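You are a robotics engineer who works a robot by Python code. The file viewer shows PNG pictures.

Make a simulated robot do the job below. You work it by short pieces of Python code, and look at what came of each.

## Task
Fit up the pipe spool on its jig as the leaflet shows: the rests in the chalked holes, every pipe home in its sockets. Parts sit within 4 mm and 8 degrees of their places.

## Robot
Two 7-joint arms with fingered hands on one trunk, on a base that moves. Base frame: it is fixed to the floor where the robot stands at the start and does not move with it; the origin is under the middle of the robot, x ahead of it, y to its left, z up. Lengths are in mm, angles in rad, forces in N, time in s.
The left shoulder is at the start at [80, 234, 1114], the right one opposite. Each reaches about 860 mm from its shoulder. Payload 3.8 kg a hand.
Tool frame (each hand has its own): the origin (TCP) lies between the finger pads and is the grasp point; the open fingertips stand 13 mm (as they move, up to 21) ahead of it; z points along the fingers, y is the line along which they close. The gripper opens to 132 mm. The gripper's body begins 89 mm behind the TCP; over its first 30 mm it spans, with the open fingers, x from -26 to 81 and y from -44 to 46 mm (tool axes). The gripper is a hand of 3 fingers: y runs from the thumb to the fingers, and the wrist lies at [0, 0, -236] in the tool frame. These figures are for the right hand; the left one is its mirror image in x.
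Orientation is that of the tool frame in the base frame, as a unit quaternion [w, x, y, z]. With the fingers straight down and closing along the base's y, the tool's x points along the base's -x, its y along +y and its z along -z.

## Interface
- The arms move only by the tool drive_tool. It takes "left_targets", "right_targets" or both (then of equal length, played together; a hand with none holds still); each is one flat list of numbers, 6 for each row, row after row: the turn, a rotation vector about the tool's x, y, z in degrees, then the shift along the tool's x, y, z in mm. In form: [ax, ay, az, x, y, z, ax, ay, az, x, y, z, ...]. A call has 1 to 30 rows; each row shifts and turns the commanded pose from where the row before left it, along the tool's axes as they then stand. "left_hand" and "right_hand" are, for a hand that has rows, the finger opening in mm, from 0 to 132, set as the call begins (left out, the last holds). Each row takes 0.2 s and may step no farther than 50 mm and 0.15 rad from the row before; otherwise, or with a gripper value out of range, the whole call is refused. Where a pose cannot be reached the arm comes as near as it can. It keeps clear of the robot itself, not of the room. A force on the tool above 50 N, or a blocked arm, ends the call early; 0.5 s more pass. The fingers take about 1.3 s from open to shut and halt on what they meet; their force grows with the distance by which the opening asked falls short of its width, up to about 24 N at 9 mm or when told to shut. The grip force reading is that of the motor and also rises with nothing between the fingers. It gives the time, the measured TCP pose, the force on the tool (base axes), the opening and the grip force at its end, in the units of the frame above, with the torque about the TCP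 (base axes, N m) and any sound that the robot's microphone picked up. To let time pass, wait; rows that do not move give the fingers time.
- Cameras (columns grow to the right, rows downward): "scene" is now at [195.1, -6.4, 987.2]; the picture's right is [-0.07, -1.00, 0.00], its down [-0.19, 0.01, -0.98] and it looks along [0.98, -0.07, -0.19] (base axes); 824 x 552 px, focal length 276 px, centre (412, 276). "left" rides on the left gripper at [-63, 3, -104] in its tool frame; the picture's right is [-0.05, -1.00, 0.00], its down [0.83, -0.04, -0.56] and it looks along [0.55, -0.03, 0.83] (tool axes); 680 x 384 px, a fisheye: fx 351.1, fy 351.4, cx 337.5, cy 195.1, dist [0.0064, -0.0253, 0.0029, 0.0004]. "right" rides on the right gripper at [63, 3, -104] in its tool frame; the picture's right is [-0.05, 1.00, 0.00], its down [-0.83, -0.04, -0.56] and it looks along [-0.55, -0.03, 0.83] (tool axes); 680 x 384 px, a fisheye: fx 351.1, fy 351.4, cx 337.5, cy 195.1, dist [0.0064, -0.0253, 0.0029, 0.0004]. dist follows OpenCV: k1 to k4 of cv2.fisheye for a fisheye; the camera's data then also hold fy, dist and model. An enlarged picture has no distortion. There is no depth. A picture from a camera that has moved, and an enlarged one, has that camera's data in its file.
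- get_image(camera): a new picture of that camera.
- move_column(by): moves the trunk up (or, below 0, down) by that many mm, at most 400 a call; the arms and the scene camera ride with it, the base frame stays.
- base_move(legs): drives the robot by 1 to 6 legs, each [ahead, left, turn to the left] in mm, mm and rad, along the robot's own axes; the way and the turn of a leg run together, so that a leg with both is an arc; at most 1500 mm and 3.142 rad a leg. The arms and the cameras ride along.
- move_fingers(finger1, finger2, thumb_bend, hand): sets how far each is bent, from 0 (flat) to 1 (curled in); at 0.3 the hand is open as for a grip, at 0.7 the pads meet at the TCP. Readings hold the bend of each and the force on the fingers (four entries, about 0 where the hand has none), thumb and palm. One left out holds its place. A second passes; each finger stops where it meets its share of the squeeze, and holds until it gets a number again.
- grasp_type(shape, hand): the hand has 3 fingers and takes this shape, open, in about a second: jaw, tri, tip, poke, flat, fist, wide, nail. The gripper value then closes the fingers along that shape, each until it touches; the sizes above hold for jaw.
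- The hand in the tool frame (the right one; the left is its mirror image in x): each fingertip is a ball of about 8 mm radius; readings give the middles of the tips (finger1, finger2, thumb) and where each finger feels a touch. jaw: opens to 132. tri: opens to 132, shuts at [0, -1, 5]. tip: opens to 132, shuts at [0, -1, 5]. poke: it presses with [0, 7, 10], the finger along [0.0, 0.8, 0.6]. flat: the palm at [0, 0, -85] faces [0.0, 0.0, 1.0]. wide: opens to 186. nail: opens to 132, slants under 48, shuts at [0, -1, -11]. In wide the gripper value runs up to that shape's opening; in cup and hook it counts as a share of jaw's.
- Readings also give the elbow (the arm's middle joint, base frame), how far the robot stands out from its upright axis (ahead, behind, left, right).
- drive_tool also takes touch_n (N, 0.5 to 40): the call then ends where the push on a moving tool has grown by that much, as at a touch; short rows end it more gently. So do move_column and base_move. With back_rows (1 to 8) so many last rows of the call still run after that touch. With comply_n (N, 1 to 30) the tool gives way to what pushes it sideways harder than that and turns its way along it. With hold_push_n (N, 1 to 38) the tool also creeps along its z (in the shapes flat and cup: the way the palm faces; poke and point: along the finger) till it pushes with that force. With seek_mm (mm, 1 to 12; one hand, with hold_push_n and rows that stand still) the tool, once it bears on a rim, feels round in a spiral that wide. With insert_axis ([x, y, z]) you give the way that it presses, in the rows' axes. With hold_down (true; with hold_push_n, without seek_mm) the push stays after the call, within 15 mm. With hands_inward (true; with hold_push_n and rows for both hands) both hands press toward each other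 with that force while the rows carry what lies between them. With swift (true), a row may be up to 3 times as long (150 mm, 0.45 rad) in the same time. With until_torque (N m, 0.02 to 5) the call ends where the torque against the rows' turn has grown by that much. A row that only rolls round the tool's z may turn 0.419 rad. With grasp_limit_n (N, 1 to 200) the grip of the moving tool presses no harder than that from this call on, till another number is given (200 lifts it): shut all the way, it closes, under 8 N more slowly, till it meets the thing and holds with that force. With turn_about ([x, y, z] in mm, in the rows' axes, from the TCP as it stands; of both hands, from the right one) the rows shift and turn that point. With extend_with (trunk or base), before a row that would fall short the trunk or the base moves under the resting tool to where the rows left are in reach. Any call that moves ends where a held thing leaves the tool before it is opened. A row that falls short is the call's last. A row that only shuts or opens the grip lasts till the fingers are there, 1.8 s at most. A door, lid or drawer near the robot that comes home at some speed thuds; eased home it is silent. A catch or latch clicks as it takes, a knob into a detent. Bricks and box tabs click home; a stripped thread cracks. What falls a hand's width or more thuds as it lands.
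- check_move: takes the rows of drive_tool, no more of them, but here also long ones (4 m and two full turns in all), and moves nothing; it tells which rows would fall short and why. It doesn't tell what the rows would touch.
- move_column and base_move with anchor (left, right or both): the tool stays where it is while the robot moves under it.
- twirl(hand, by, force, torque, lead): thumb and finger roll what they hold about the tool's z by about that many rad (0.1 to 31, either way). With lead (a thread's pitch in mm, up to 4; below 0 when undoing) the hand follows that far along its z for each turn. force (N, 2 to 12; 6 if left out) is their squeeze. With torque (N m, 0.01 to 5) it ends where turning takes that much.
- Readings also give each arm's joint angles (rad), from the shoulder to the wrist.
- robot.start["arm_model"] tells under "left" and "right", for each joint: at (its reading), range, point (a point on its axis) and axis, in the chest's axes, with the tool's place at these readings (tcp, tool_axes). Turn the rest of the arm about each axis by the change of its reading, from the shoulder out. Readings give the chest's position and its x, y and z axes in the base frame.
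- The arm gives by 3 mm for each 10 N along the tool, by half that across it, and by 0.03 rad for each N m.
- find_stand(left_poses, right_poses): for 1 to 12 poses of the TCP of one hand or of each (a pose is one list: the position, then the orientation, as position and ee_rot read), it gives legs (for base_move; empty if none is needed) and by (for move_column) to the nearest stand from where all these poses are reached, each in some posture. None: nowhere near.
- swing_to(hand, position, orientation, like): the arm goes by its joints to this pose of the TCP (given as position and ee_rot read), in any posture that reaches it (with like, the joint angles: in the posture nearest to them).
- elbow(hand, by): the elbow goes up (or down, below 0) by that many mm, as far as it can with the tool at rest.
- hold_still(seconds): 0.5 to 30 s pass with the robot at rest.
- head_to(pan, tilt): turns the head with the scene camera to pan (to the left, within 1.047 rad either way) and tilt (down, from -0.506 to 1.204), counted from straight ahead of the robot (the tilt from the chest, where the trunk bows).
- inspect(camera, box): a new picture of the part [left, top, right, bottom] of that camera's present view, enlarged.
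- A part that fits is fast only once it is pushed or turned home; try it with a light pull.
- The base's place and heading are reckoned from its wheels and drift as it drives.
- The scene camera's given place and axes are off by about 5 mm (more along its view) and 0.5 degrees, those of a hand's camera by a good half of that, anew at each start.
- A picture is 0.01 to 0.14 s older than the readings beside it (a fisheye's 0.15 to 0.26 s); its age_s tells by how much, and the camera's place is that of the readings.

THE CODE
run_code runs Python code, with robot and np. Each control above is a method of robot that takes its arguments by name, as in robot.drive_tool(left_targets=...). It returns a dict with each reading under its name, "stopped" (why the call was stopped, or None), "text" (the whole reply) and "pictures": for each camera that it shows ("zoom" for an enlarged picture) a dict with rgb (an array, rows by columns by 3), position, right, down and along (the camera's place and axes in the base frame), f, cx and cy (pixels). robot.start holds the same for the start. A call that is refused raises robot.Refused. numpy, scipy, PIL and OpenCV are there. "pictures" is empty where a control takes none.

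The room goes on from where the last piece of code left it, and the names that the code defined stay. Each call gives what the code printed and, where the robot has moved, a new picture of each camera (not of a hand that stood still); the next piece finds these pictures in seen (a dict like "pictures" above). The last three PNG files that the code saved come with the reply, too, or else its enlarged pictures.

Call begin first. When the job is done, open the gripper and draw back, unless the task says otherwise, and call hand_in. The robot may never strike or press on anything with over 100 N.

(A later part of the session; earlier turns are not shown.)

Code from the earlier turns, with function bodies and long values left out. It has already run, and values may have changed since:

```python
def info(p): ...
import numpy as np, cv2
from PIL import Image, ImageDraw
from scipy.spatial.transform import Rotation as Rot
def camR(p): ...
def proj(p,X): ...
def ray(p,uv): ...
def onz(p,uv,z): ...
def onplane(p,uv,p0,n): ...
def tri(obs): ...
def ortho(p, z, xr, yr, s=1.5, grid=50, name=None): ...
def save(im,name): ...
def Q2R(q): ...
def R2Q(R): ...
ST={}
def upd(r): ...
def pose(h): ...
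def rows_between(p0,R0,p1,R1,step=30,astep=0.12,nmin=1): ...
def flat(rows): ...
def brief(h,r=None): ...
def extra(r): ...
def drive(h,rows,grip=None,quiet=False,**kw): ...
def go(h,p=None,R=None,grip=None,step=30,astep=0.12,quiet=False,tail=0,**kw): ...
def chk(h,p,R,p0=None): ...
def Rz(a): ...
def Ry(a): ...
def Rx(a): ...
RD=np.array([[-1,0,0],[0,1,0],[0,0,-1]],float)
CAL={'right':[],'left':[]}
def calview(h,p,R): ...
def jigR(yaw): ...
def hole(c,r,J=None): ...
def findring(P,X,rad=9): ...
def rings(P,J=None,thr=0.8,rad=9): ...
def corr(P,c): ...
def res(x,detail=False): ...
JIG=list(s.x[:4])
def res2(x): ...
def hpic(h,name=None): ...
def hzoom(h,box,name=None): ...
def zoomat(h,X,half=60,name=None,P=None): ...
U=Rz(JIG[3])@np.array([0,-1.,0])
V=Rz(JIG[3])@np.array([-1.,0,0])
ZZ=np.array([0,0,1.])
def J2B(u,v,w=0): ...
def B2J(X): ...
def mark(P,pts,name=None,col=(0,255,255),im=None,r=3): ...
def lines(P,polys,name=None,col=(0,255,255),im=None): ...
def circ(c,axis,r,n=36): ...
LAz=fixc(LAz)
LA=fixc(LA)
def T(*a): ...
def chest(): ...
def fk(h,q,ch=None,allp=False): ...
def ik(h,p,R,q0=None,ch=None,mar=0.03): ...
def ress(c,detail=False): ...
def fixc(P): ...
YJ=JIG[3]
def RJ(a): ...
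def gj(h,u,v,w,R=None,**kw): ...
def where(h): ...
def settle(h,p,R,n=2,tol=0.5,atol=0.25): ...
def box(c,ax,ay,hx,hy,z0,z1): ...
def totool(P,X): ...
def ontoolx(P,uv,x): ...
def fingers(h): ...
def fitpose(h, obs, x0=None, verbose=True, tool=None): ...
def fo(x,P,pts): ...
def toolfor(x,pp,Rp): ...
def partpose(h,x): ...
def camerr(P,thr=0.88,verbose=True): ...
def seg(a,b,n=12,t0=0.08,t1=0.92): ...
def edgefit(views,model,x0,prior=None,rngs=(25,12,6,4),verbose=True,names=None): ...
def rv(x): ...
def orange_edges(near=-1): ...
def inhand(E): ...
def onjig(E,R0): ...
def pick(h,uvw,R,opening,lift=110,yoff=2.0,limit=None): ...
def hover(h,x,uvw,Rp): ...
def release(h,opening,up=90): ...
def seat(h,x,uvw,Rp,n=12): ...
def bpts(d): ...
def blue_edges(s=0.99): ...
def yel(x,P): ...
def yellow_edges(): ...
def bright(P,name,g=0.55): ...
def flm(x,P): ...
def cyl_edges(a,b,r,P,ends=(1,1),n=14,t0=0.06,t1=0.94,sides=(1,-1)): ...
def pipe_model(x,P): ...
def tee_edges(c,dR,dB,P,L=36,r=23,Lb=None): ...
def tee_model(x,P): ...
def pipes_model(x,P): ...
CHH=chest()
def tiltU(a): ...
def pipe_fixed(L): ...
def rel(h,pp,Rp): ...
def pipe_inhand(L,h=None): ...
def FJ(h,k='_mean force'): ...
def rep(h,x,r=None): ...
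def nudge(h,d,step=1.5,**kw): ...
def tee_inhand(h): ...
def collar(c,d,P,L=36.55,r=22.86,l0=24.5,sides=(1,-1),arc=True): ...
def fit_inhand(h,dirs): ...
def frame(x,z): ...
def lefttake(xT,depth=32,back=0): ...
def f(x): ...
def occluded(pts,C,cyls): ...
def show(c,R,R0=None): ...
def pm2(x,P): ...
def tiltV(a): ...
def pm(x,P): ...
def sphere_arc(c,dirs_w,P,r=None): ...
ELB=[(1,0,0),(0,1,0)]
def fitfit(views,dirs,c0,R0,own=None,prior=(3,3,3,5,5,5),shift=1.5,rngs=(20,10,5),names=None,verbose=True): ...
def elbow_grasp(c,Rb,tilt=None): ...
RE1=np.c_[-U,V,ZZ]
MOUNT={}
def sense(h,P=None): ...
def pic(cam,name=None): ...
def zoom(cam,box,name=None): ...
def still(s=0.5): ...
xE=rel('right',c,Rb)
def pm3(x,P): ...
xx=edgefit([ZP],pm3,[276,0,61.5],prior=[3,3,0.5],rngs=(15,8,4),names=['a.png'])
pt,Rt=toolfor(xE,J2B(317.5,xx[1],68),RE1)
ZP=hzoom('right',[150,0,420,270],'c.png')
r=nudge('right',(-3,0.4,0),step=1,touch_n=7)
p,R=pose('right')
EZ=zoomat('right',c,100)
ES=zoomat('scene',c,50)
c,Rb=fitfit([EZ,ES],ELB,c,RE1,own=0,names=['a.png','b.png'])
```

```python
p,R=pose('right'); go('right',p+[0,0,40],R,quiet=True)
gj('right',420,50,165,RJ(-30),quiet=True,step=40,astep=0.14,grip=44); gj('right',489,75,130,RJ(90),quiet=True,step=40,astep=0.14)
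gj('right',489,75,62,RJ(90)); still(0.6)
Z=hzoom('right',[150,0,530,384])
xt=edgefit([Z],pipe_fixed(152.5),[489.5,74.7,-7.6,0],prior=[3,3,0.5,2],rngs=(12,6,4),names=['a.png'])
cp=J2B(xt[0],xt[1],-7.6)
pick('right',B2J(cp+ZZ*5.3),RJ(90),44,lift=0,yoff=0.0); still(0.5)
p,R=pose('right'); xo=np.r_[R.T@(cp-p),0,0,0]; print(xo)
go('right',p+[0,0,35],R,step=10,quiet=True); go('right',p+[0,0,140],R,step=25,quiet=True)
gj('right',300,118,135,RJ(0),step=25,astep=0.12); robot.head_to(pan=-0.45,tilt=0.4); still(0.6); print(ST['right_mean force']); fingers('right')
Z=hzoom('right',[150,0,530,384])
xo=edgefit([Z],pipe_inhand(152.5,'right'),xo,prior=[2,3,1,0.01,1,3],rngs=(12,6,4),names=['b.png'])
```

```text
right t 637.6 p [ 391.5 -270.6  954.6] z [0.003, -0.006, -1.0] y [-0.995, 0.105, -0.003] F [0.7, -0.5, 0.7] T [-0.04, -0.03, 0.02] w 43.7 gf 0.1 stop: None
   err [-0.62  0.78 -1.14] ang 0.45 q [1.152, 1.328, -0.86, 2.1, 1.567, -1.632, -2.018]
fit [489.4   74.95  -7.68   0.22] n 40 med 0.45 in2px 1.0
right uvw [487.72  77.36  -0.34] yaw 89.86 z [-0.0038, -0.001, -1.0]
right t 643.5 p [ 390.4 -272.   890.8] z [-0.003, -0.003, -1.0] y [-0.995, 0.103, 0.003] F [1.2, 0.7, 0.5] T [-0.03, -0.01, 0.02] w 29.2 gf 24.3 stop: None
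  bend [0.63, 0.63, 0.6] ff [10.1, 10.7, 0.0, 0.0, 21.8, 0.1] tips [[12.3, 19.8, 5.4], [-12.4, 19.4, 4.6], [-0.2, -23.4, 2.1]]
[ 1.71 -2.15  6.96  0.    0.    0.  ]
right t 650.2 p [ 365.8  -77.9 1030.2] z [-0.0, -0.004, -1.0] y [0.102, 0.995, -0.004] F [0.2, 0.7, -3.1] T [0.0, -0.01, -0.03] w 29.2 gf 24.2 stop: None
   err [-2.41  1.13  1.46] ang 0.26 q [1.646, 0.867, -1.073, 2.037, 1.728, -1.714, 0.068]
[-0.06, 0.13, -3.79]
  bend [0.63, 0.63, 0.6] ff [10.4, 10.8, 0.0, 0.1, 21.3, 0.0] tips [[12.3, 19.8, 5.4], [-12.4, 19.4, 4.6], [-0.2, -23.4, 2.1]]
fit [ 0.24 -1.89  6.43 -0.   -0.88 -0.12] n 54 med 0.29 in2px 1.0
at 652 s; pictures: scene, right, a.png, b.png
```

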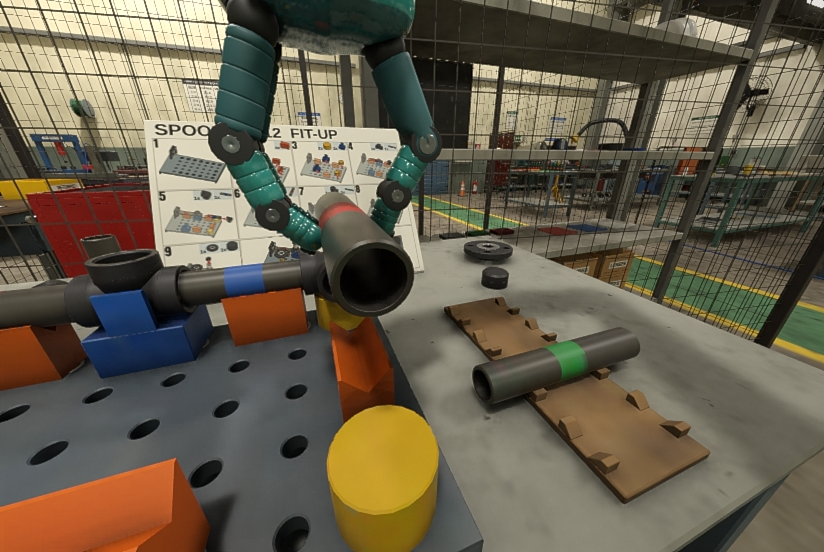

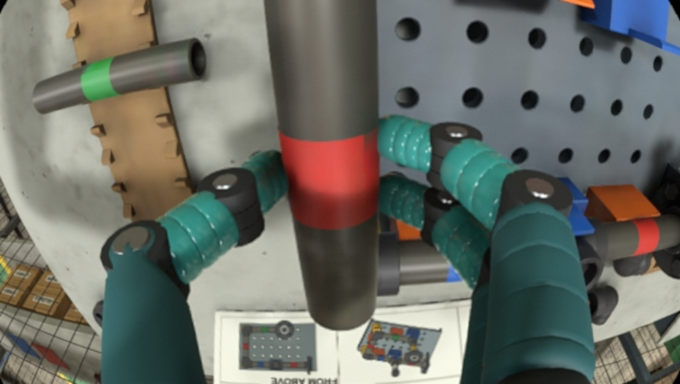

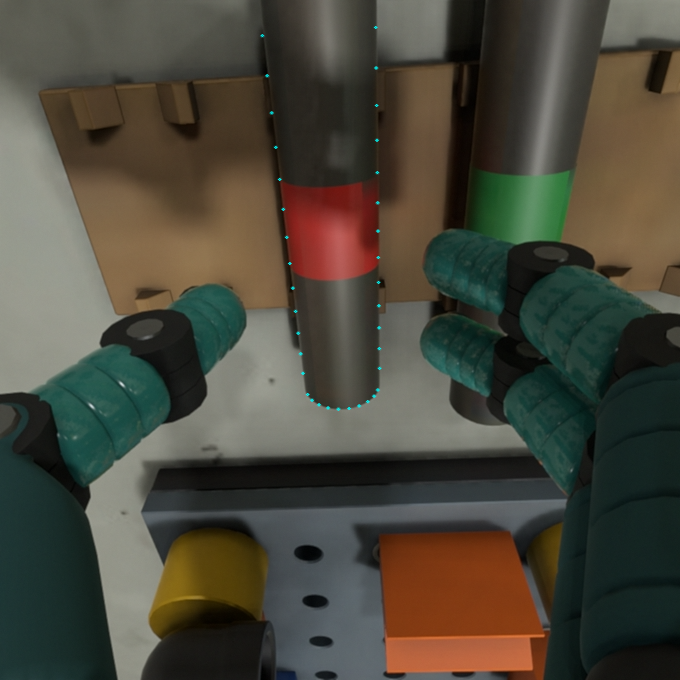

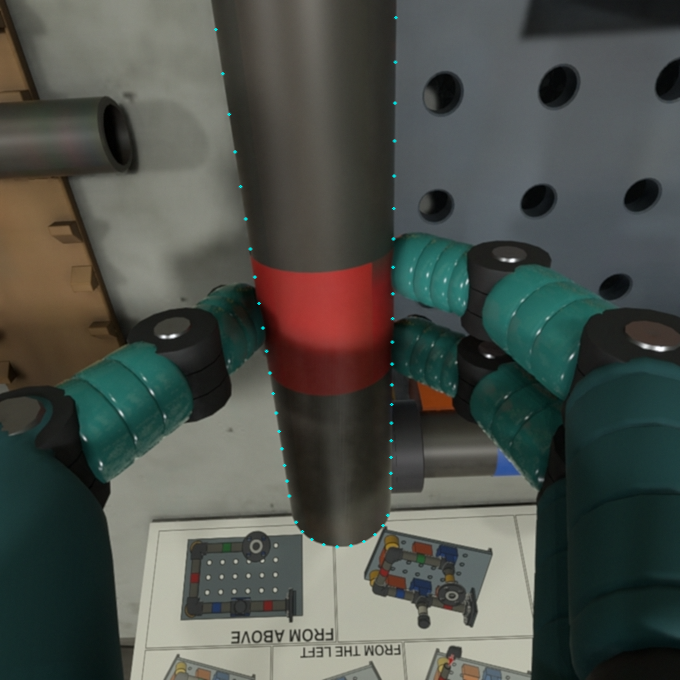

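```python
def upd(r):
    for k,v in r.items():
        if k not in('pictures',): ST[k]=v
    for h in('left','right'):
        if h+'_position' in r: ST[h+'_raw']=np.array(r[h+'_position'],float)
    return r
def sense(h,P=None):
    if P is None: P=robot.get_image(camera=h)['pictures'][h]
    R=camR(P)@MOUNT[h][1].T; pc=np.array(P['position'])-R@MOUNT[h][0]
    p=0.55*pc+0.45*ST[h+'_raw']
    ST[h+'_position']=list(p); ST[h+'_ee_rot']=R2Q(R); ST[h+'_shift']=p-pc; return p,R
def pic(cam,name=None):
    p=dict(robot.get_image(camera=cam)['pictures'][cam]); p['cam']=cam
    if cam!='scene': p['tool']=sense(cam,p); p['position']=p['position']+ST[cam+'_shift']
    if name: Image.fromarray(p['rgb']).save(name)
    return p
def zoom(cam,box,name=None):
    if cam!='scene': sense(cam)
    p=dict(robot.inspect(camera=cam,box=[float(b) for b in box])['pictures']['zoom']); p['cam']=cam
    if cam!='scene': p['tool']=pose(cam); p['position']=p['position']+ST[cam+'_shift']
    if name: Image.fromarray(p['rgb']).save(name)
    return p
still()
xo=np.array([0.5,-1.9,6.4,0,-0.4,-0.12])
hover('right',xo,(300,119,72),RJ(0)); brief('right')
pp=B2J(partpose('right',xo)[0])
r=nudge('right',(300-pp[0],118.5-pp[1],-13),touch_n=3.5); rep('right',xo,r); show(*partpose('right',xo),RJ(0))
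Z=hzoom('right',[200,110,470,380],'b.png'); 
gj('left',150,100,190,RJ(90),quiet=True,step=40,astep=0.14); still(0.6); ZL=zoomat('left',J2B(300,40,62),60,'a.png')
```

```text
right uvw [299.03 119.88  78.37] yaw -0.02 z [-0.0071, 0.0008, -1.0]
part at [300.93 120.42  71.97]
right t 656.0 p [366.44 -77.88 972.11] z [-0.007, 0.001, -1.0] y [0.1, 0.995, 0.0] F [-0.5, -1.0, -3.9] T [0.01, -0.02, -0.01] w 28.7 gf 24.0 stop: None
part [299.22 118.98  60.99] F(u,v,w) [ 1.25 -0.18 -2.11] T [-0.02, -0.04, 0.02] w 28.7 | stopped in row 9 (right hand): the force on the tool changed
uvw [299.22 118.98  60.99] turn about (u,v,w) [-0.01  0.05  0.07]
at 663 s; pictures: scene, right, left, b.png, a.png
```

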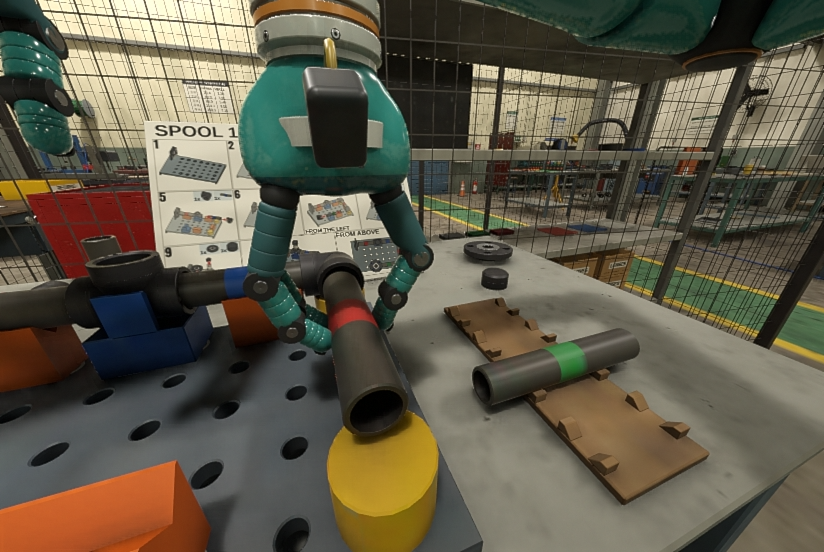

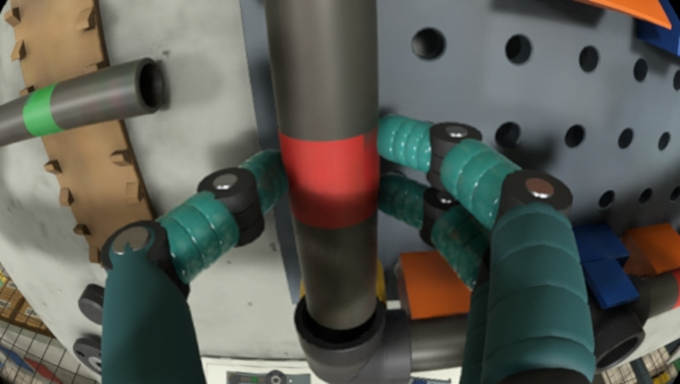

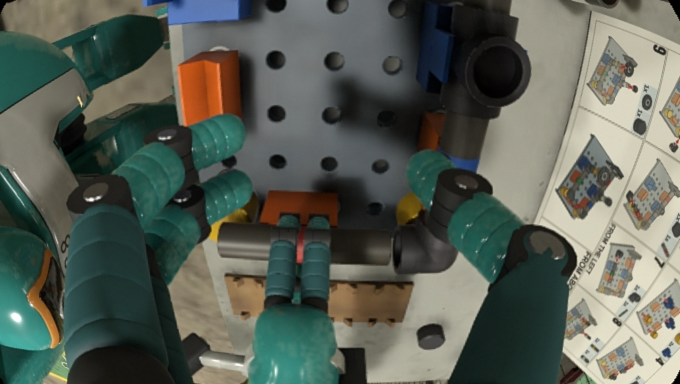

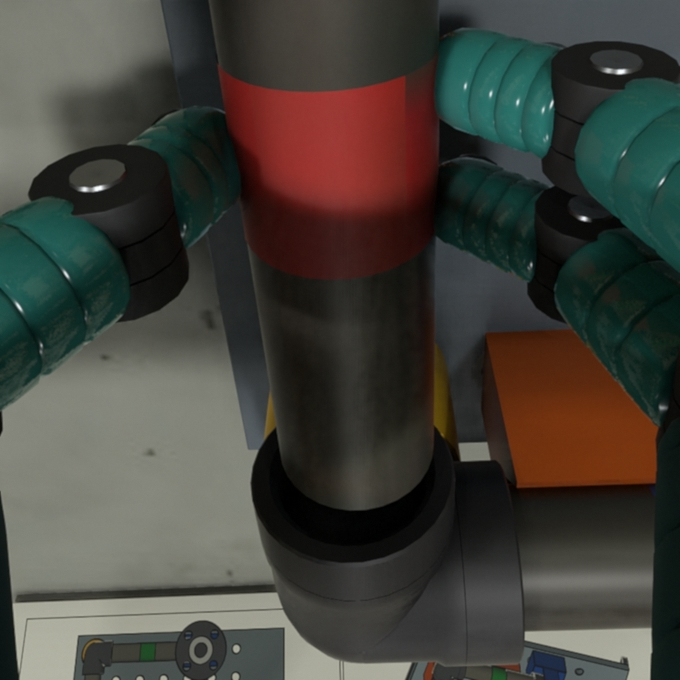

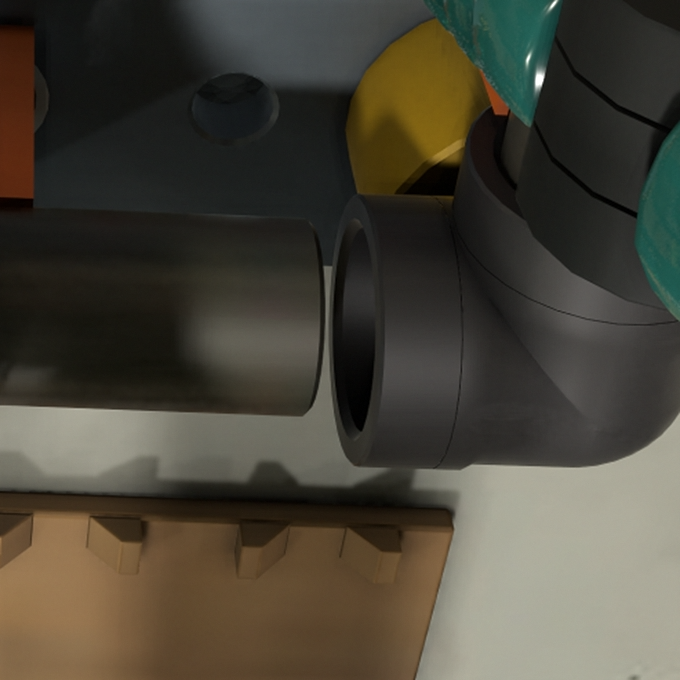

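```python
ZL2=zoomat('left',J2B(300,95,62),130); 
def pv(x,P):
    c=J2B(x[0],x[1],x[2]); d=rv(x[3]*U+x[4]*ZZ)@V
    E=cyl_edges(c,c+d*152.5,16.7,P,ends=(1,P['cam']=='left'),n=24)
    return E
for vs in ([ZL2,ZL],[Z],[ZL2,ZL,Z]):
    xx=edgefit(vs,pv,[300,42.5,61,0,0],prior=[0.3 if len(vs)<3 else 2,3,3,3,0.2 if len(vs)<3 else 2],rngs=(10,6,4),names=['a.png'])
print('pipe dir',rv(xx[3]*U+xx[4]*ZZ)@V@np.c_[U,V,ZZ]*100)
for vs in ([ZL],[Z],[ZL,Z]):
    c,Rb=fitfit(vs,ELB,J2B(300,-0.5,61.5),RE1,own=0,prior=(0.3 if len(vs)<2 else 2,3,3,2,1,1),shift=0.01,rngs=(12,8,4),names=['b.png','c.png'],verbose=False); show(c,Rb,RE1); print('  mouth',B2J(c+Rb[:,1]*36.5))
```

```text
fit [300.14  42.58  60.45  -0.42  -0.07] n 99 med 0.49 in2px 0.78
fit [299.38  43.26  61.64  -0.01  -0.06] n 47 med 0.38 in2px 0.89
fit [299.33  42.71  61.28  -0.29   0.  ] n 141 med 0.5 in2px 0.81
pipe dir [  0.   100.     0.51]
uvw [300.04  -1.54  62.95] turn about (u,v,w) [1.59 0.94 1.07]
  mouth [300.73  34.93  61.95]
uvw [300.64   0.88  62.97] turn about (u,v,w) [ 1.56  0.03 -0.35]
  mouth [300.42  37.37  61.97]
uvw [300.23  -1.49  62.77] turn about (u,v,w) [1.27 1.5  0.66]
  mouth [300.66  35.    61.96]
at 663 s; pictures: a.png, b.png, c.png
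```

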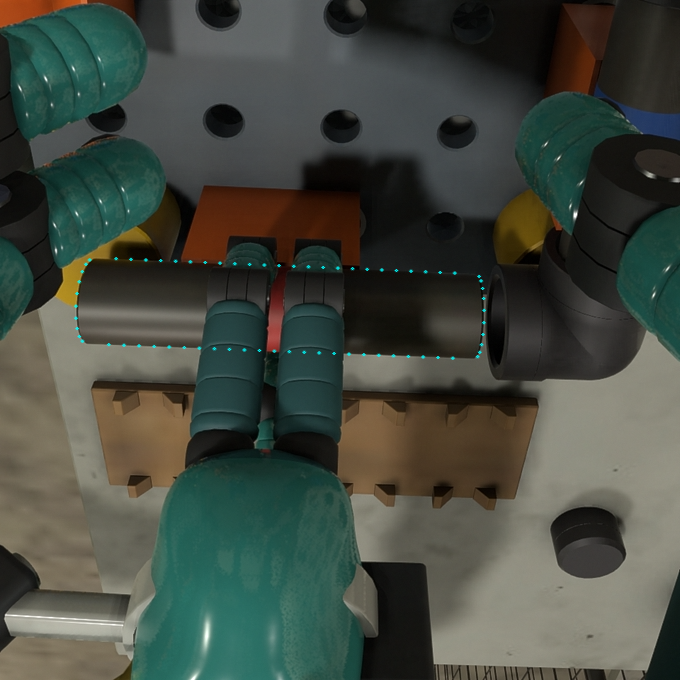

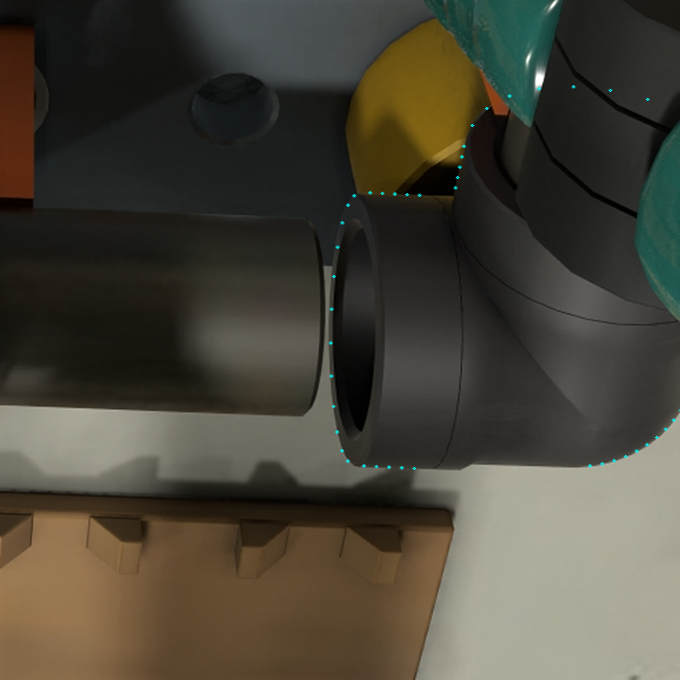

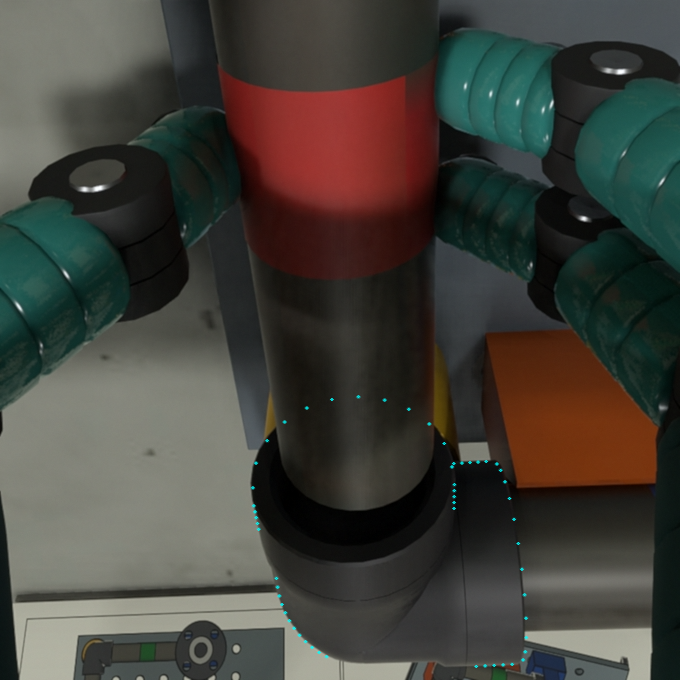

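```python
r=nudge('right',(0.9,-3,0.7),step=1); rep('right',xo,r)
for i in range(3):
    r=nudge('right',(0,-4,0),step=1,touch_n=3); rep('right',xo,r)
    if r['stopped'] or FJ('right')[1]>2.5: break
ZL3=zoomat('left',J2B(300,40,62),60,'a.png'); Z=hzoom('right',[200,110,470,380],'b.png')
```

```text
part [300.44 114.99  61.89] F(u,v,w) [ 1.    0.21 -1.84] T [0.01, 0.03, 0.0] w 28.6 | 
part [300.33 111.06  61.44] F(u,v,w) [ 1.14  0.02 -2.39] T [-0.02, 0.0, 0.01] w 28.6 | 
part [299.37 106.48  61.65] F(u,v,w) [ 0.37  0.59 -2.91] T [0.02, 0.0, -0.03] w 28.6 | 
part [301.45 104.53  61.96] F(u,v,w) [ 0.49 -0.53 -2.5 ] T [0.0, 0.01, -0.01] w 28.6 | stopped in row 4 (right hand): the force on the tool changed
at 670 s; pictures: scene, right, a.png, b.png
```

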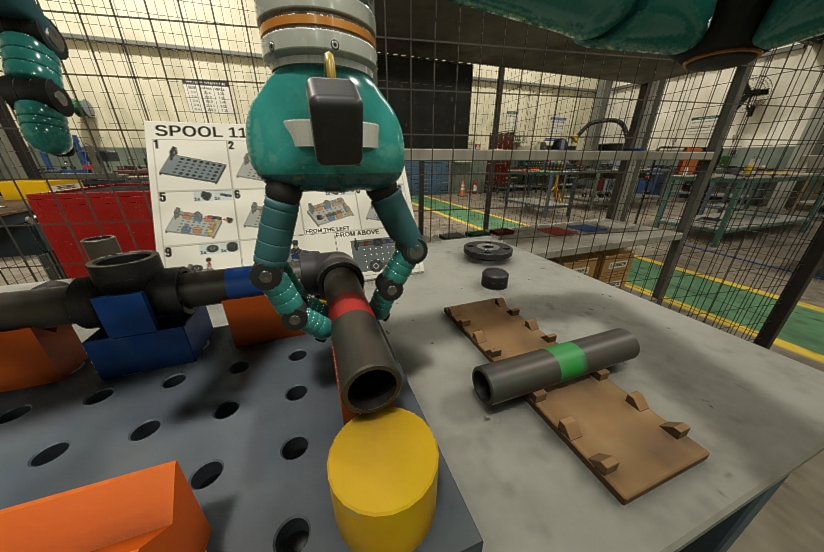

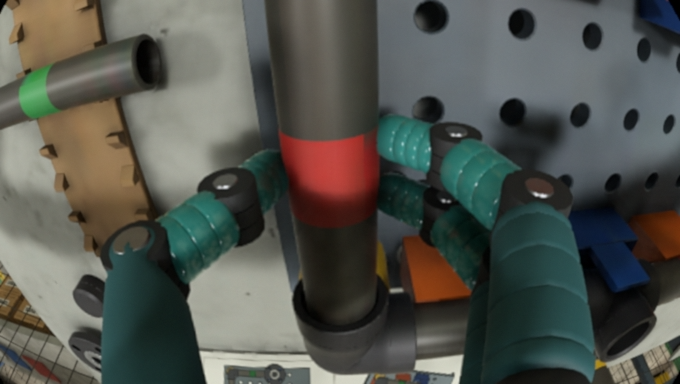

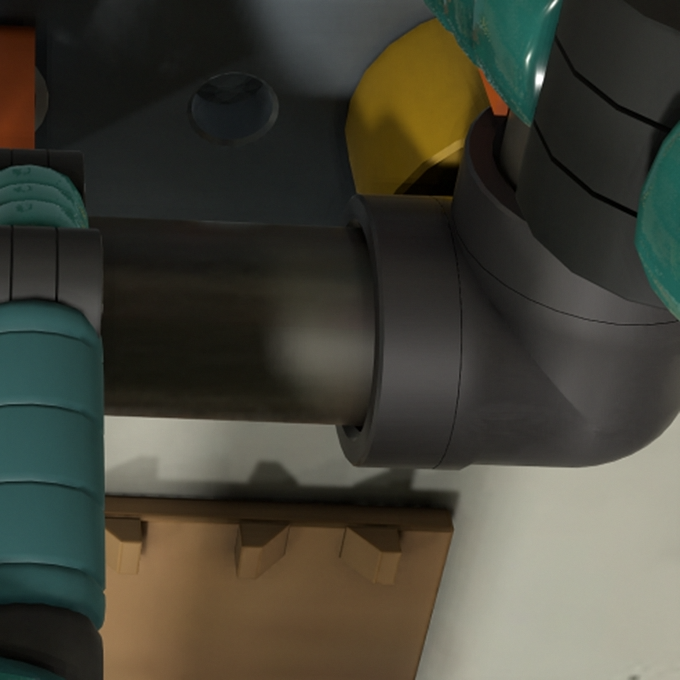

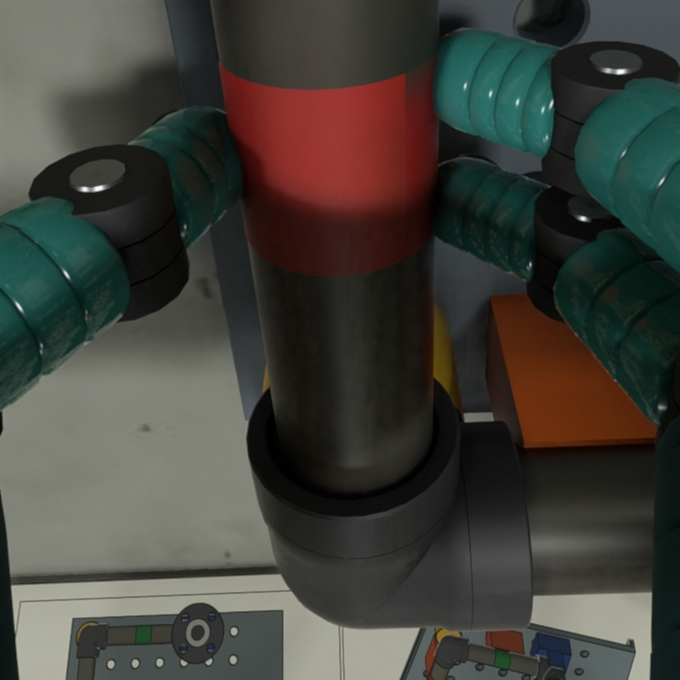

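```python
def track(Pa,Pb,box):
    l,t,r_,b=box; A=cv2.cvtColor(Pa['rgb'],cv2.COLOR_RGB2GRAY).astype(np.float32); B=cv2.cvtColor(Pb['rgb'],cv2.COLOR_RGB2GRAY).astype(np.float32)
    m=cv2.matchTemplate(B[max(0,t-25):b+25,max(0,l-25):r_+25],A[t:b,l:r_],cv2.TM_CCOEFF_NORMED); j,i=np.unravel_index(m.argmax(),m.shape)
    return np.array([i-(l-max(0,l-25)),j-(t-max(0,t-25))])
u_,v_=proj(hpic('left'),J2B(300,40,62)); bx=[u_-60,v_-60,u_+60,v_+60]; Z0=hzoom('left',bx)
for i in range(6):
    r=nudge('right',(0,-1.5,0),step=0.75); rep('right',xo,r)
    Z1=hzoom('left',bx); d=track(Z0,Z1,(400,330,640,490))-track(Z0,Z1,(150,50,290,160)); print('   elbow px',d)
    if FJ('right')[1]>1.8 or d[0]>=2: break
save(Z1['rgb'],'a.png')
```

```text
part [299.89 103.13  62.42] F(u,v,w) [ 1.1   0.25 -2.81] T [-0.02, 0.01, -0.01] w 28.6 | 
   elbow px [-1  1]
part [300.59 101.81  61.55] F(u,v,w) [ 0.12  0.13 -3.41] T [0.0, -0.01, -0.02] w 28.9 | 
   elbow px [0 0]
part [299.92 100.09  61.36] F(u,v,w) [ 0.54  0.48 -1.04] T [0.0, -0.02, -0.04] w 28.4 | 
   elbow px [0 0]
part [300.76 100.03  61.85] F(u,v,w) [ 1.26  1.09 -0.02] T [0.01, 0.0, -0.01] w 28.4 | 
   elbow px [0 1]
part [299.94  97.63  61.75] F(u,v,w) [ 1.74  1.05 -0.58] T [-0.02, 0.03, 0.0] w 28.4 | 
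   elbow px [0 0]
part [300.3   97.92  61.76] F(u,v,w) [ 0.98  2.3  -2.52] T [0.01, 0.01, 0.0] w 28.6 | 
   elbow px [ 1 -1]
at 677 s; pictures: scene, right, a.png
```

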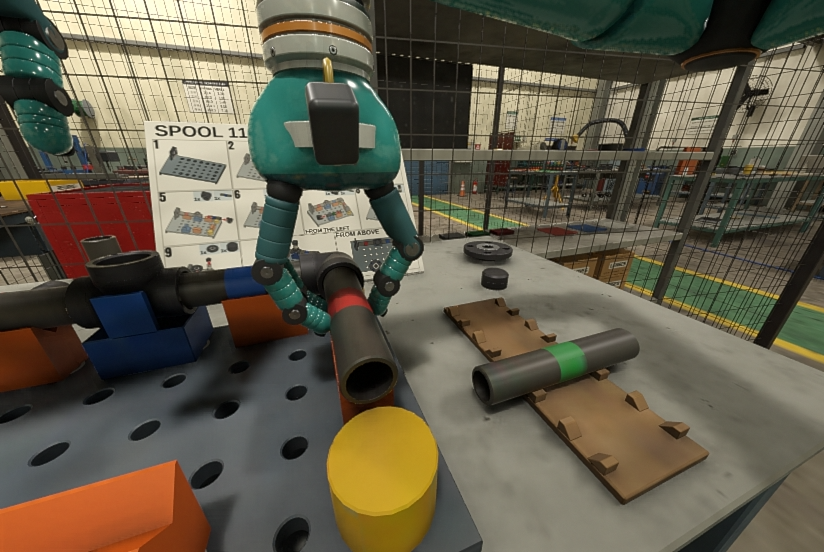

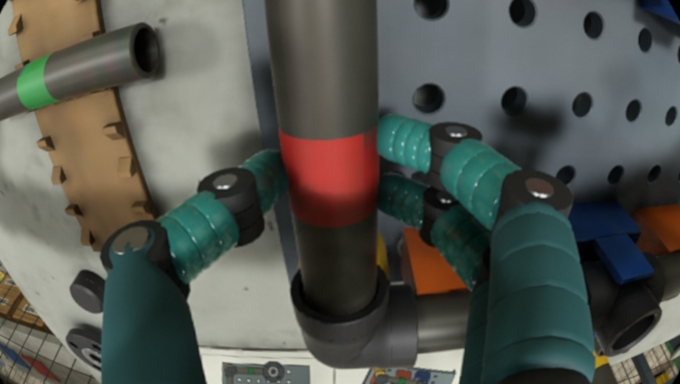

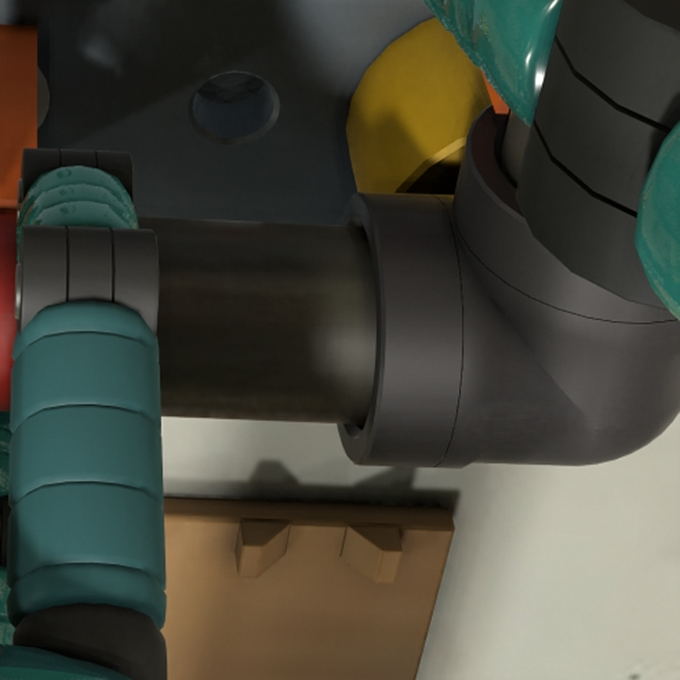

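```python
drive('right',[[0]*6]*3,grip=48); still(0.5)
p,R=pose('right'); go('right',p+[0,0,90],R,step=15,quiet=True)
gj('right',560,80,230,RJ(0),quiet=True,step=40)
ZL2=zoomat('left',J2B(300,95,62),130)
xx=edgefit([ZL2],pv,[300,23,61.5,0,0],prior=[0.3,3,3,3,0.2],rngs=(10,6,4))
gj('left',-30,60,250,RJ(0),quiet=True,step=40,astep=0.14,grip=70)
r=upd(robot.move_column(by=-70)); print(ST['chest position'],r['stopped']); where('left'); where('right')
gj('left',-80,-140,150,Rz(YJ)@Ry(-20)@RD); still(0.6)
LE=hzoom('left',[170,0,510,340],'a.png'); 
```

```text
right t 678.1 p [391.2 -81.8 960.5] z [-0.006, 0.0, -1.0] y [0.102, 0.995, -0.0] F [0.4, 0.0, 0.8] T [-0.01, 0.04, 0.01] w 48.3 gf 0.0 stop: None
fit [298.1   20.73  62.58  -0.26   0.  ] n 72 med 0.49 in2px 0.93
[31.1, -0.1, 1107.4] None
left uvw [-31.18  60.   181.16] yaw 0.23 z [0.008, -0.0004, -1.0]
right uvw [559.98  82.07 160.56] yaw 0.0 z [0.0041, 0.0018, -1.0]
left t 688.5 p [ 661.9  271.4 1042.8] z [0.334, -0.034, -0.942] y [0.107, 0.994, 0.002] F [-0.4, 0.4, 0.2] T [0.0, -0.02, -0.04] w 70.1 gf 0.0 stop: None
   err [-0.97 -1.91 -0.94] ang 0.59 q [1.85, 1.114, -1.009, 1.292, -1.693, 1.58, -1.089]
at 689 s; pictures: scene, right, left, a.png
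```

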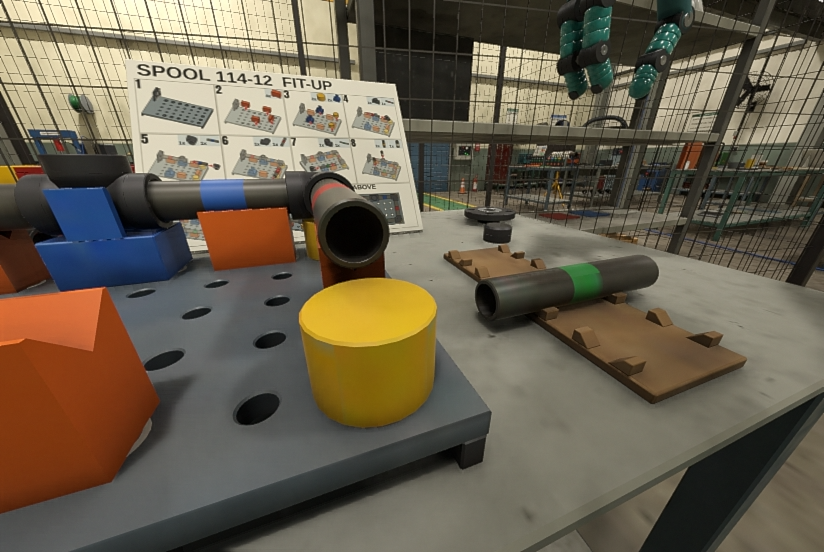

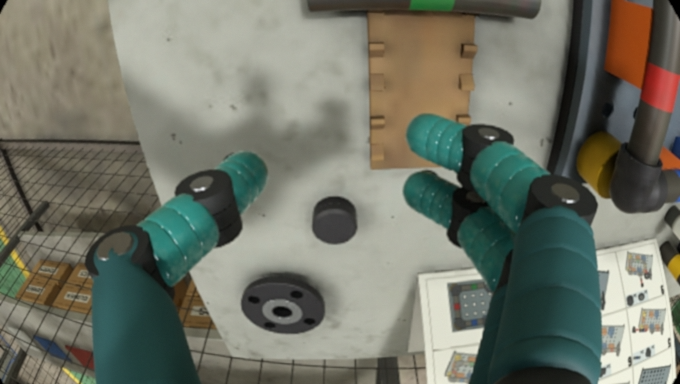

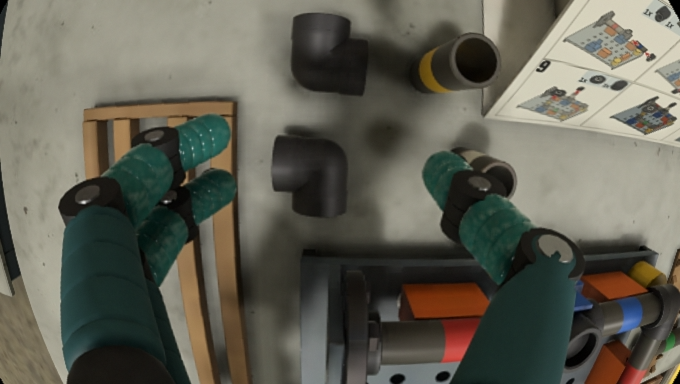

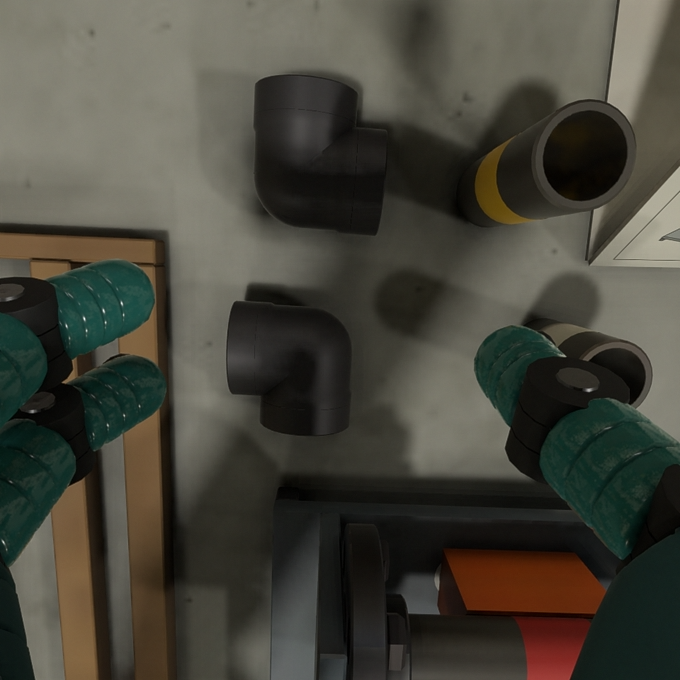

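```python
zt=JIG[2]-10
def init_elbow(P,pc,pa,pb):
    c0=onz(P,pc,zt); a=onz(P,pa,zt)-c0; b=onz(P,pb,zt)-c0
    if np.cross(a,b)[2]<0: a,b=b,a
    return c0,frame(a,ZZ)
cA,RA_=init_elbow(LE,(306,350),(230,348),(305,422)); cA,RA_=fitfit([LE],ELB,cA,RA_,own=0,prior=(3,3,0.5,1,1,5),rngs=(15,8,4),names=['a.png']); show(cA,RA_); print(cA,(np.c_[U,V,ZZ].T@RA_).round(2))
cB,RB_=init_elbow(LE,(305,178),(306,85),(384,182)); cB,RB_=fitfit([LE],ELB,cB,RB_,own=0,prior=(3,3,0.5,1,1,5),rngs=(15,8,4),names=['b.png']); show(cB,RB_); print(cB,(np.c_[U,V,ZZ].T@RB_).round(2))
LAz=fixc(LAz)
print('yellow top',T((LE,(586,156)),(LA,(552,55))),'white top',T((LE,(612,376)),(LA,(562,139))))
print('yellow foot',B2J(onz(LE,(490,190),JIG[2]-32.5)),'leaflet corner',B2J(onz(LE,(588,264),JIG[2]-30)))
print('bracket',B2J(onz(LE,(345,515),JIG[2]+0)),B2J(onz(LE,(345,535),JIG[2]+110)),'tray',B2J(onz(LE,(165,240),JIG[2]-10)))
```

```text
fit [-0.44 -0.86  0.73 -1.12 -0.75 -1.45  0.    0.    0.  ] n 67 med 0.32 in2px 1.0
uvw [ -84.25 -116.53   -9.27]
[639.94 279.88 884.47] [[-1.   -0.01 -0.02]
 [-0.01  1.    0.01]
 [-0.02 -0.01  1.  ]]
fit [ 0.18  1.48  1.02 -0.88  1.35 -1.42  0.    0.    0.  ] n 67 med 0.28 in2px 0.96
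uvw [ -89.75 -196.83   -8.98]
[720.39 277.33 884.76] [[ 1.    0.03 -0.02]
 [ 0.03 -1.   -0.02]
 [ 0.02 -0.02  1.  ]]
[712.52 181.14 962.99] [   6.75 -198.61   69.25] [0.2, 0.2]
[631.04 153.77 937.35] [  42.11 -120.26   43.61] [0.8, 0.8]
yellow top [712.52 181.14 962.99] white top [631.04 153.77 937.35]
yellow foot [   3.59 -198.13  -32.5 ] leaflet corner [  57.47 -164.47  -30.  ]
bracket [-61.89 -33.52   0.  ] [-67.42 -80.22 110.  ] tray [-153.25 -166.31  -10.  ]
at 689 s; pictures: a.png, b.png
```

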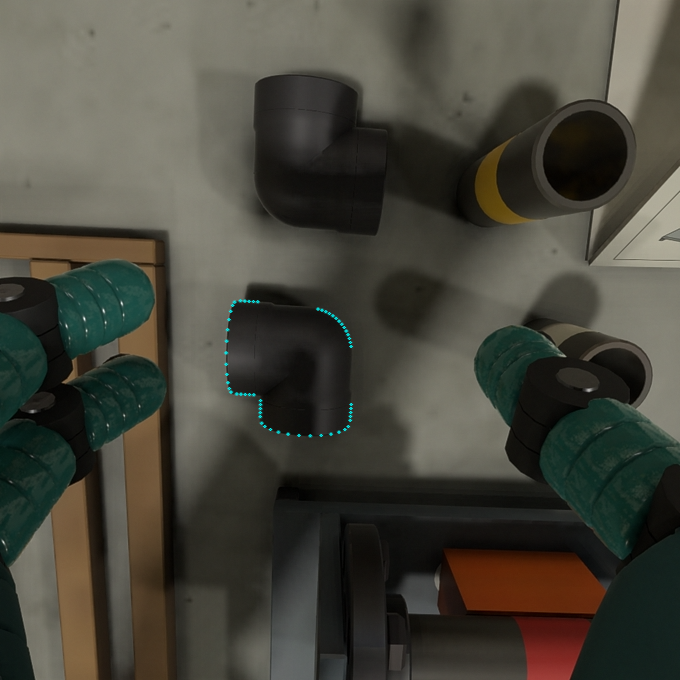

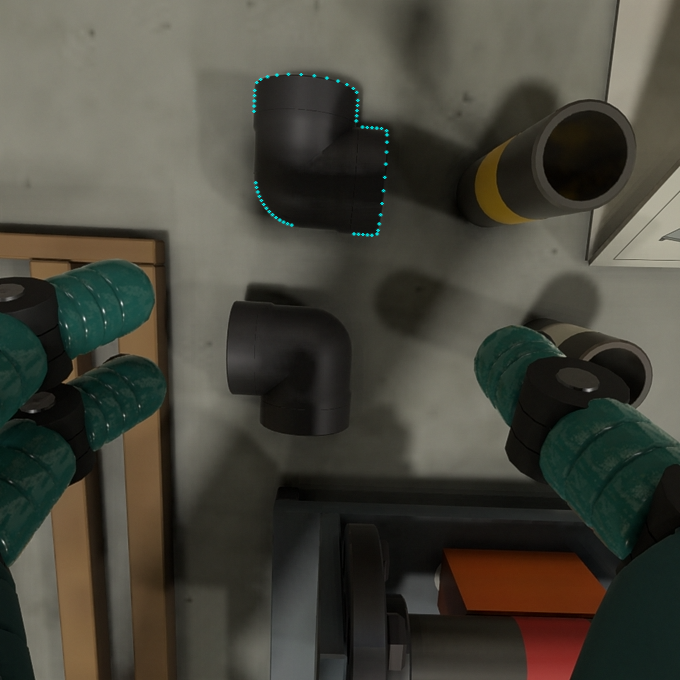

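```python
def elbow_grasp(c,Rb,lean=0):
    D=(Rb[:,0]+Rb[:,1])/np.sqrt(2); z=-Rb[:,2]*np.sign(Rb[2,2]); y=-D; R=np.c_[np.cross(y,z),y,z]
    R=R@Ry(-lean)      # wrist leans toward the tool's +x
    return c+D*8.0-R[:,2]*4.6,R
q0=ST['left_joint angles']
for ln in(15,20,25):
    pg,Rg=elbow_grasp(cB,RB_,ln); print('B',ln,(-Rg[:,2])@np.c_[U,V,ZZ],[(q.round(2).tolist(),round(e,1)) for q,e in(ik('left',pg,Rg,q0),ik('left',pg+[0,0,80],Rg,q0))])
for ln in(0,8,14):
    pg,Rg=elbow_grasp(cA,RA_,ln); print('A',ln,(-Rg[:,2])@np.c_[U,V,ZZ],[(q.round(2).tolist(),round(e,1)) for q,e in(ik('left',pg,Rg,q0[:6]+[2.8]),ik('left',pg+[0,0,80],Rg,q0[:6]+[2.8]))])
RE2=np.c_[-V,-U,ZZ]; print(np.linalg.det(RE2))
for ln in (20,):
    pg,Rg=elbow_grasp(J2B(300,218,62),RE2,ln); print([(q.round(2).tolist(),round(e,1)) for q,e in(ik('left',pg,Rg,[1.7,0.4,-1.2,1.9,-1.4,1.6,2.5],CHH),)])
```

```text
B 15 [0.16 0.17 0.97] [([1.81, 0.68, -1.15, 0.62, -1.87, 1.47, -0.59], 0.0), ([1.94, 0.69, -1.15, 0.55, -1.85, 1.58, -0.64], 0.0)]
B 20 [0.22 0.23 0.95] [([1.77, 0.75, -1.16, 0.81, -1.95, 1.45, -0.46], 0.0), ([1.9, 0.77, -1.15, 0.77, -1.91, 1.57, -0.51], 0.0)]
B 25 [0.28 0.29 0.92] [([1.74, 0.79, -1.17, 0.95, -2.03, 1.44, -0.35], 0.0), ([1.87, 0.81, -1.15, 0.93, -1.98, 1.55, -0.41], 0.0)]
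A 0 [-0.02  0.01  1.  ] [([1.68, 0.98, -1.09, 1.08, -1.64, 1.61, 2.71], 0.0), ([1.81, 0.99, -1.07, 1.04, -1.6, 1.75, 2.7], 0.0)]
A 8 [-0.12 -0.08  0.99] [([1.7, 0.89, -1.05, 0.84, -1.57, 1.69, 2.56], 0.0), ([1.83, 0.9, -1.04, 0.79, -1.56, 1.83, 2.56], 0.0)]
A 14 [-0.19 -0.16  0.97] [([1.74, 0.79, -1.03, 0.57, -1.57, 1.77, 2.41], 0.0), ([1.88, 0.79, -1.02, 0.49, -1.58, 1.9, 2.4], 0.0)]
0.9999999999999998
[([1.73, 0.23, -1.31, 1.61, -1.32, 1.76, 2.43], 0.0)]
at 689 s; pictures: none, as the robot has not moved
```

```python
cB[2]=JIG[2]-9.5
pg,Rg=elbow_grasp(cB,RB_,20)
go('left',pg+[0,0,130]-Rg[:,2]*10,Rg,grip=68,astep=0.1,quiet=True)
go('left',pg-Rg[:,2]*30+[0,0,40],Rg,step=15); still(0.6)
EZ=zoomat('left',cB,110)
c,Rb=fitfit([EZ],ELB,cB,RB_,own=0,prior=(3,3,0.5,0.5,0.5,3),rngs=(20,10,5),names=['a.png']); show(c,Rb,RB_)
cB2,RB2=c,Rb
```

```text
left t 693.3 p [716.4 263.7 957.6] z [0.25, 0.201, -0.947] y [-0.616, 0.788, 0.004] F [-0.6, 0.5, 0.3] T [-0.03, 0.04, 0.02] w 68.8 gf 0.1 stop: None
   err [-0.32 -0.55  0.55] ang 0.4 q [1.89, 0.815, -1.141, 0.904, -1.918, 1.587, -0.429]
fit [ 0.25 -1.09  1.14  1.48 -2.3  -0.08  0.    0.    0.  ] n 67 med 0.42 in2px 0.88
uvw [ -88.7  -197.19   -8.36] turn about (u,v,w) [ 2.14 -1.7  -0.08]
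at 694 s; pictures: scene, left, a.png
```

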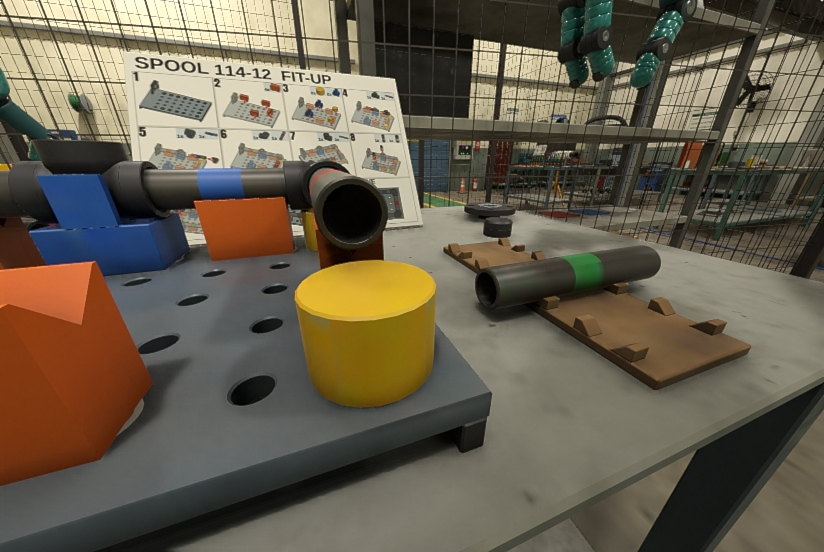

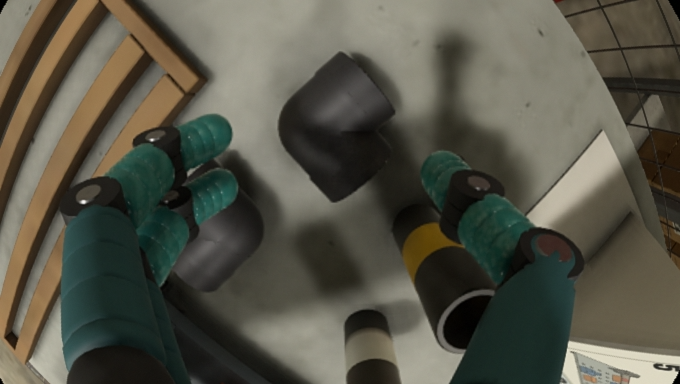

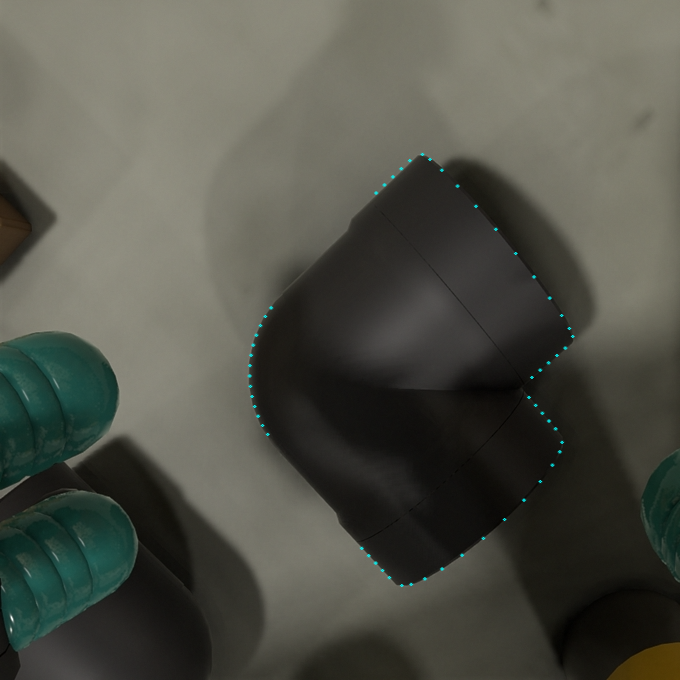

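```python
def flatten(Rb): return frame(Rb[:,0]-ZZ*Rb[2,0],ZZ)
RB2=flatten(RB2); cB2[2]=JIG[2]-9.5
pg,Rg=elbow_grasp(cB2,RB2,20)
go('left',pg+[0,0,32],Rg,step=10,quiet=True,touch_n=6); still()
r=go('left',pg,Rg,step=6,touch_n=6); assert not r['stopped']; still()
xE=rel('left',cB2,RB2); print(xE)
drive('left',[[0]*6]*2,grip=0); still(); fingers('left'); print(ST['left_touch'])
p,R=pose('left'); go('left',p+[0,0,20],R,step=6,quiet=True); still(0.6); print(ST['left_mean force']); fingers('left')
EZ=hzoom('left',[200,30,470,300])
c,Rb=fitfit([EZ],ELB,*partpose('left',xE),own=0,prior=(3,3,1.5,2,2,3),names=['a.png']); xE=rel('left',c,Rb); print(xE); show(c,Rb,RB2)
```

```text
left t 698.1 p [724.7 266.  886. ] z [0.273, 0.206, -0.94] y [-0.612, 0.791, -0.005] F [0.4, 0.5, -0.3] T [0.02, 0.01, 0.03] w 68.8 gf 0.0 stop: None
   err [ 0.4  -2.96 -2.56] ang 0.27 q [1.785, 0.785, -1.169, 0.901, -1.962, 1.454, -0.396]
[ -1.53  10.22   3.99 157.28 -64.65 -27.44]
left t 700.2 p [724.4 266.3 886. ] z [0.272, 0.208, -0.94] y [-0.616, 0.788, -0.004] F [-1.1, -1.0, 0.1] T [0.01, 0.08, 0.02] w 48.9 gf 23.7 stop: None
  bend [0.54, 0.56, 0.56] ff [12.0, 10.5, 0.1, 0.0, 22.6, 0.0] tips [[-11.9, 34.0, 5.2], [12.8, 32.2, 5.0], [-0.5, -32.5, 4.2]]
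[[-11.1, 28.8, 4.8], [8.5, 28.5, 6.4], [0.2, -27.7, 2.6]]
[-0.02, -0.19, -4.11]
  bend [0.54, 0.56, 0.56] ff [11.9, 10.6, 0.0, 0.0, 22.4, 0.0] tips [[-11.9, 34.0, 5.2], [12.8, 32.2, 5.0], [-0.5, -32.5, 4.2]]
fit [ 0.89 -0.87  0.74  1.16 -0.32 -2.9   0.    0.    0.  ] n 67 med 0.54 in2px 0.87
[ -1.94   8.98   3.36 159.3  -60.62 -26.02]
uvw [ -89.44 -197.55   10.67] turn about (u,v,w) [ 0.21 -1.28 -2.99]
at 702 s; pictures: scene, left, a.png
```

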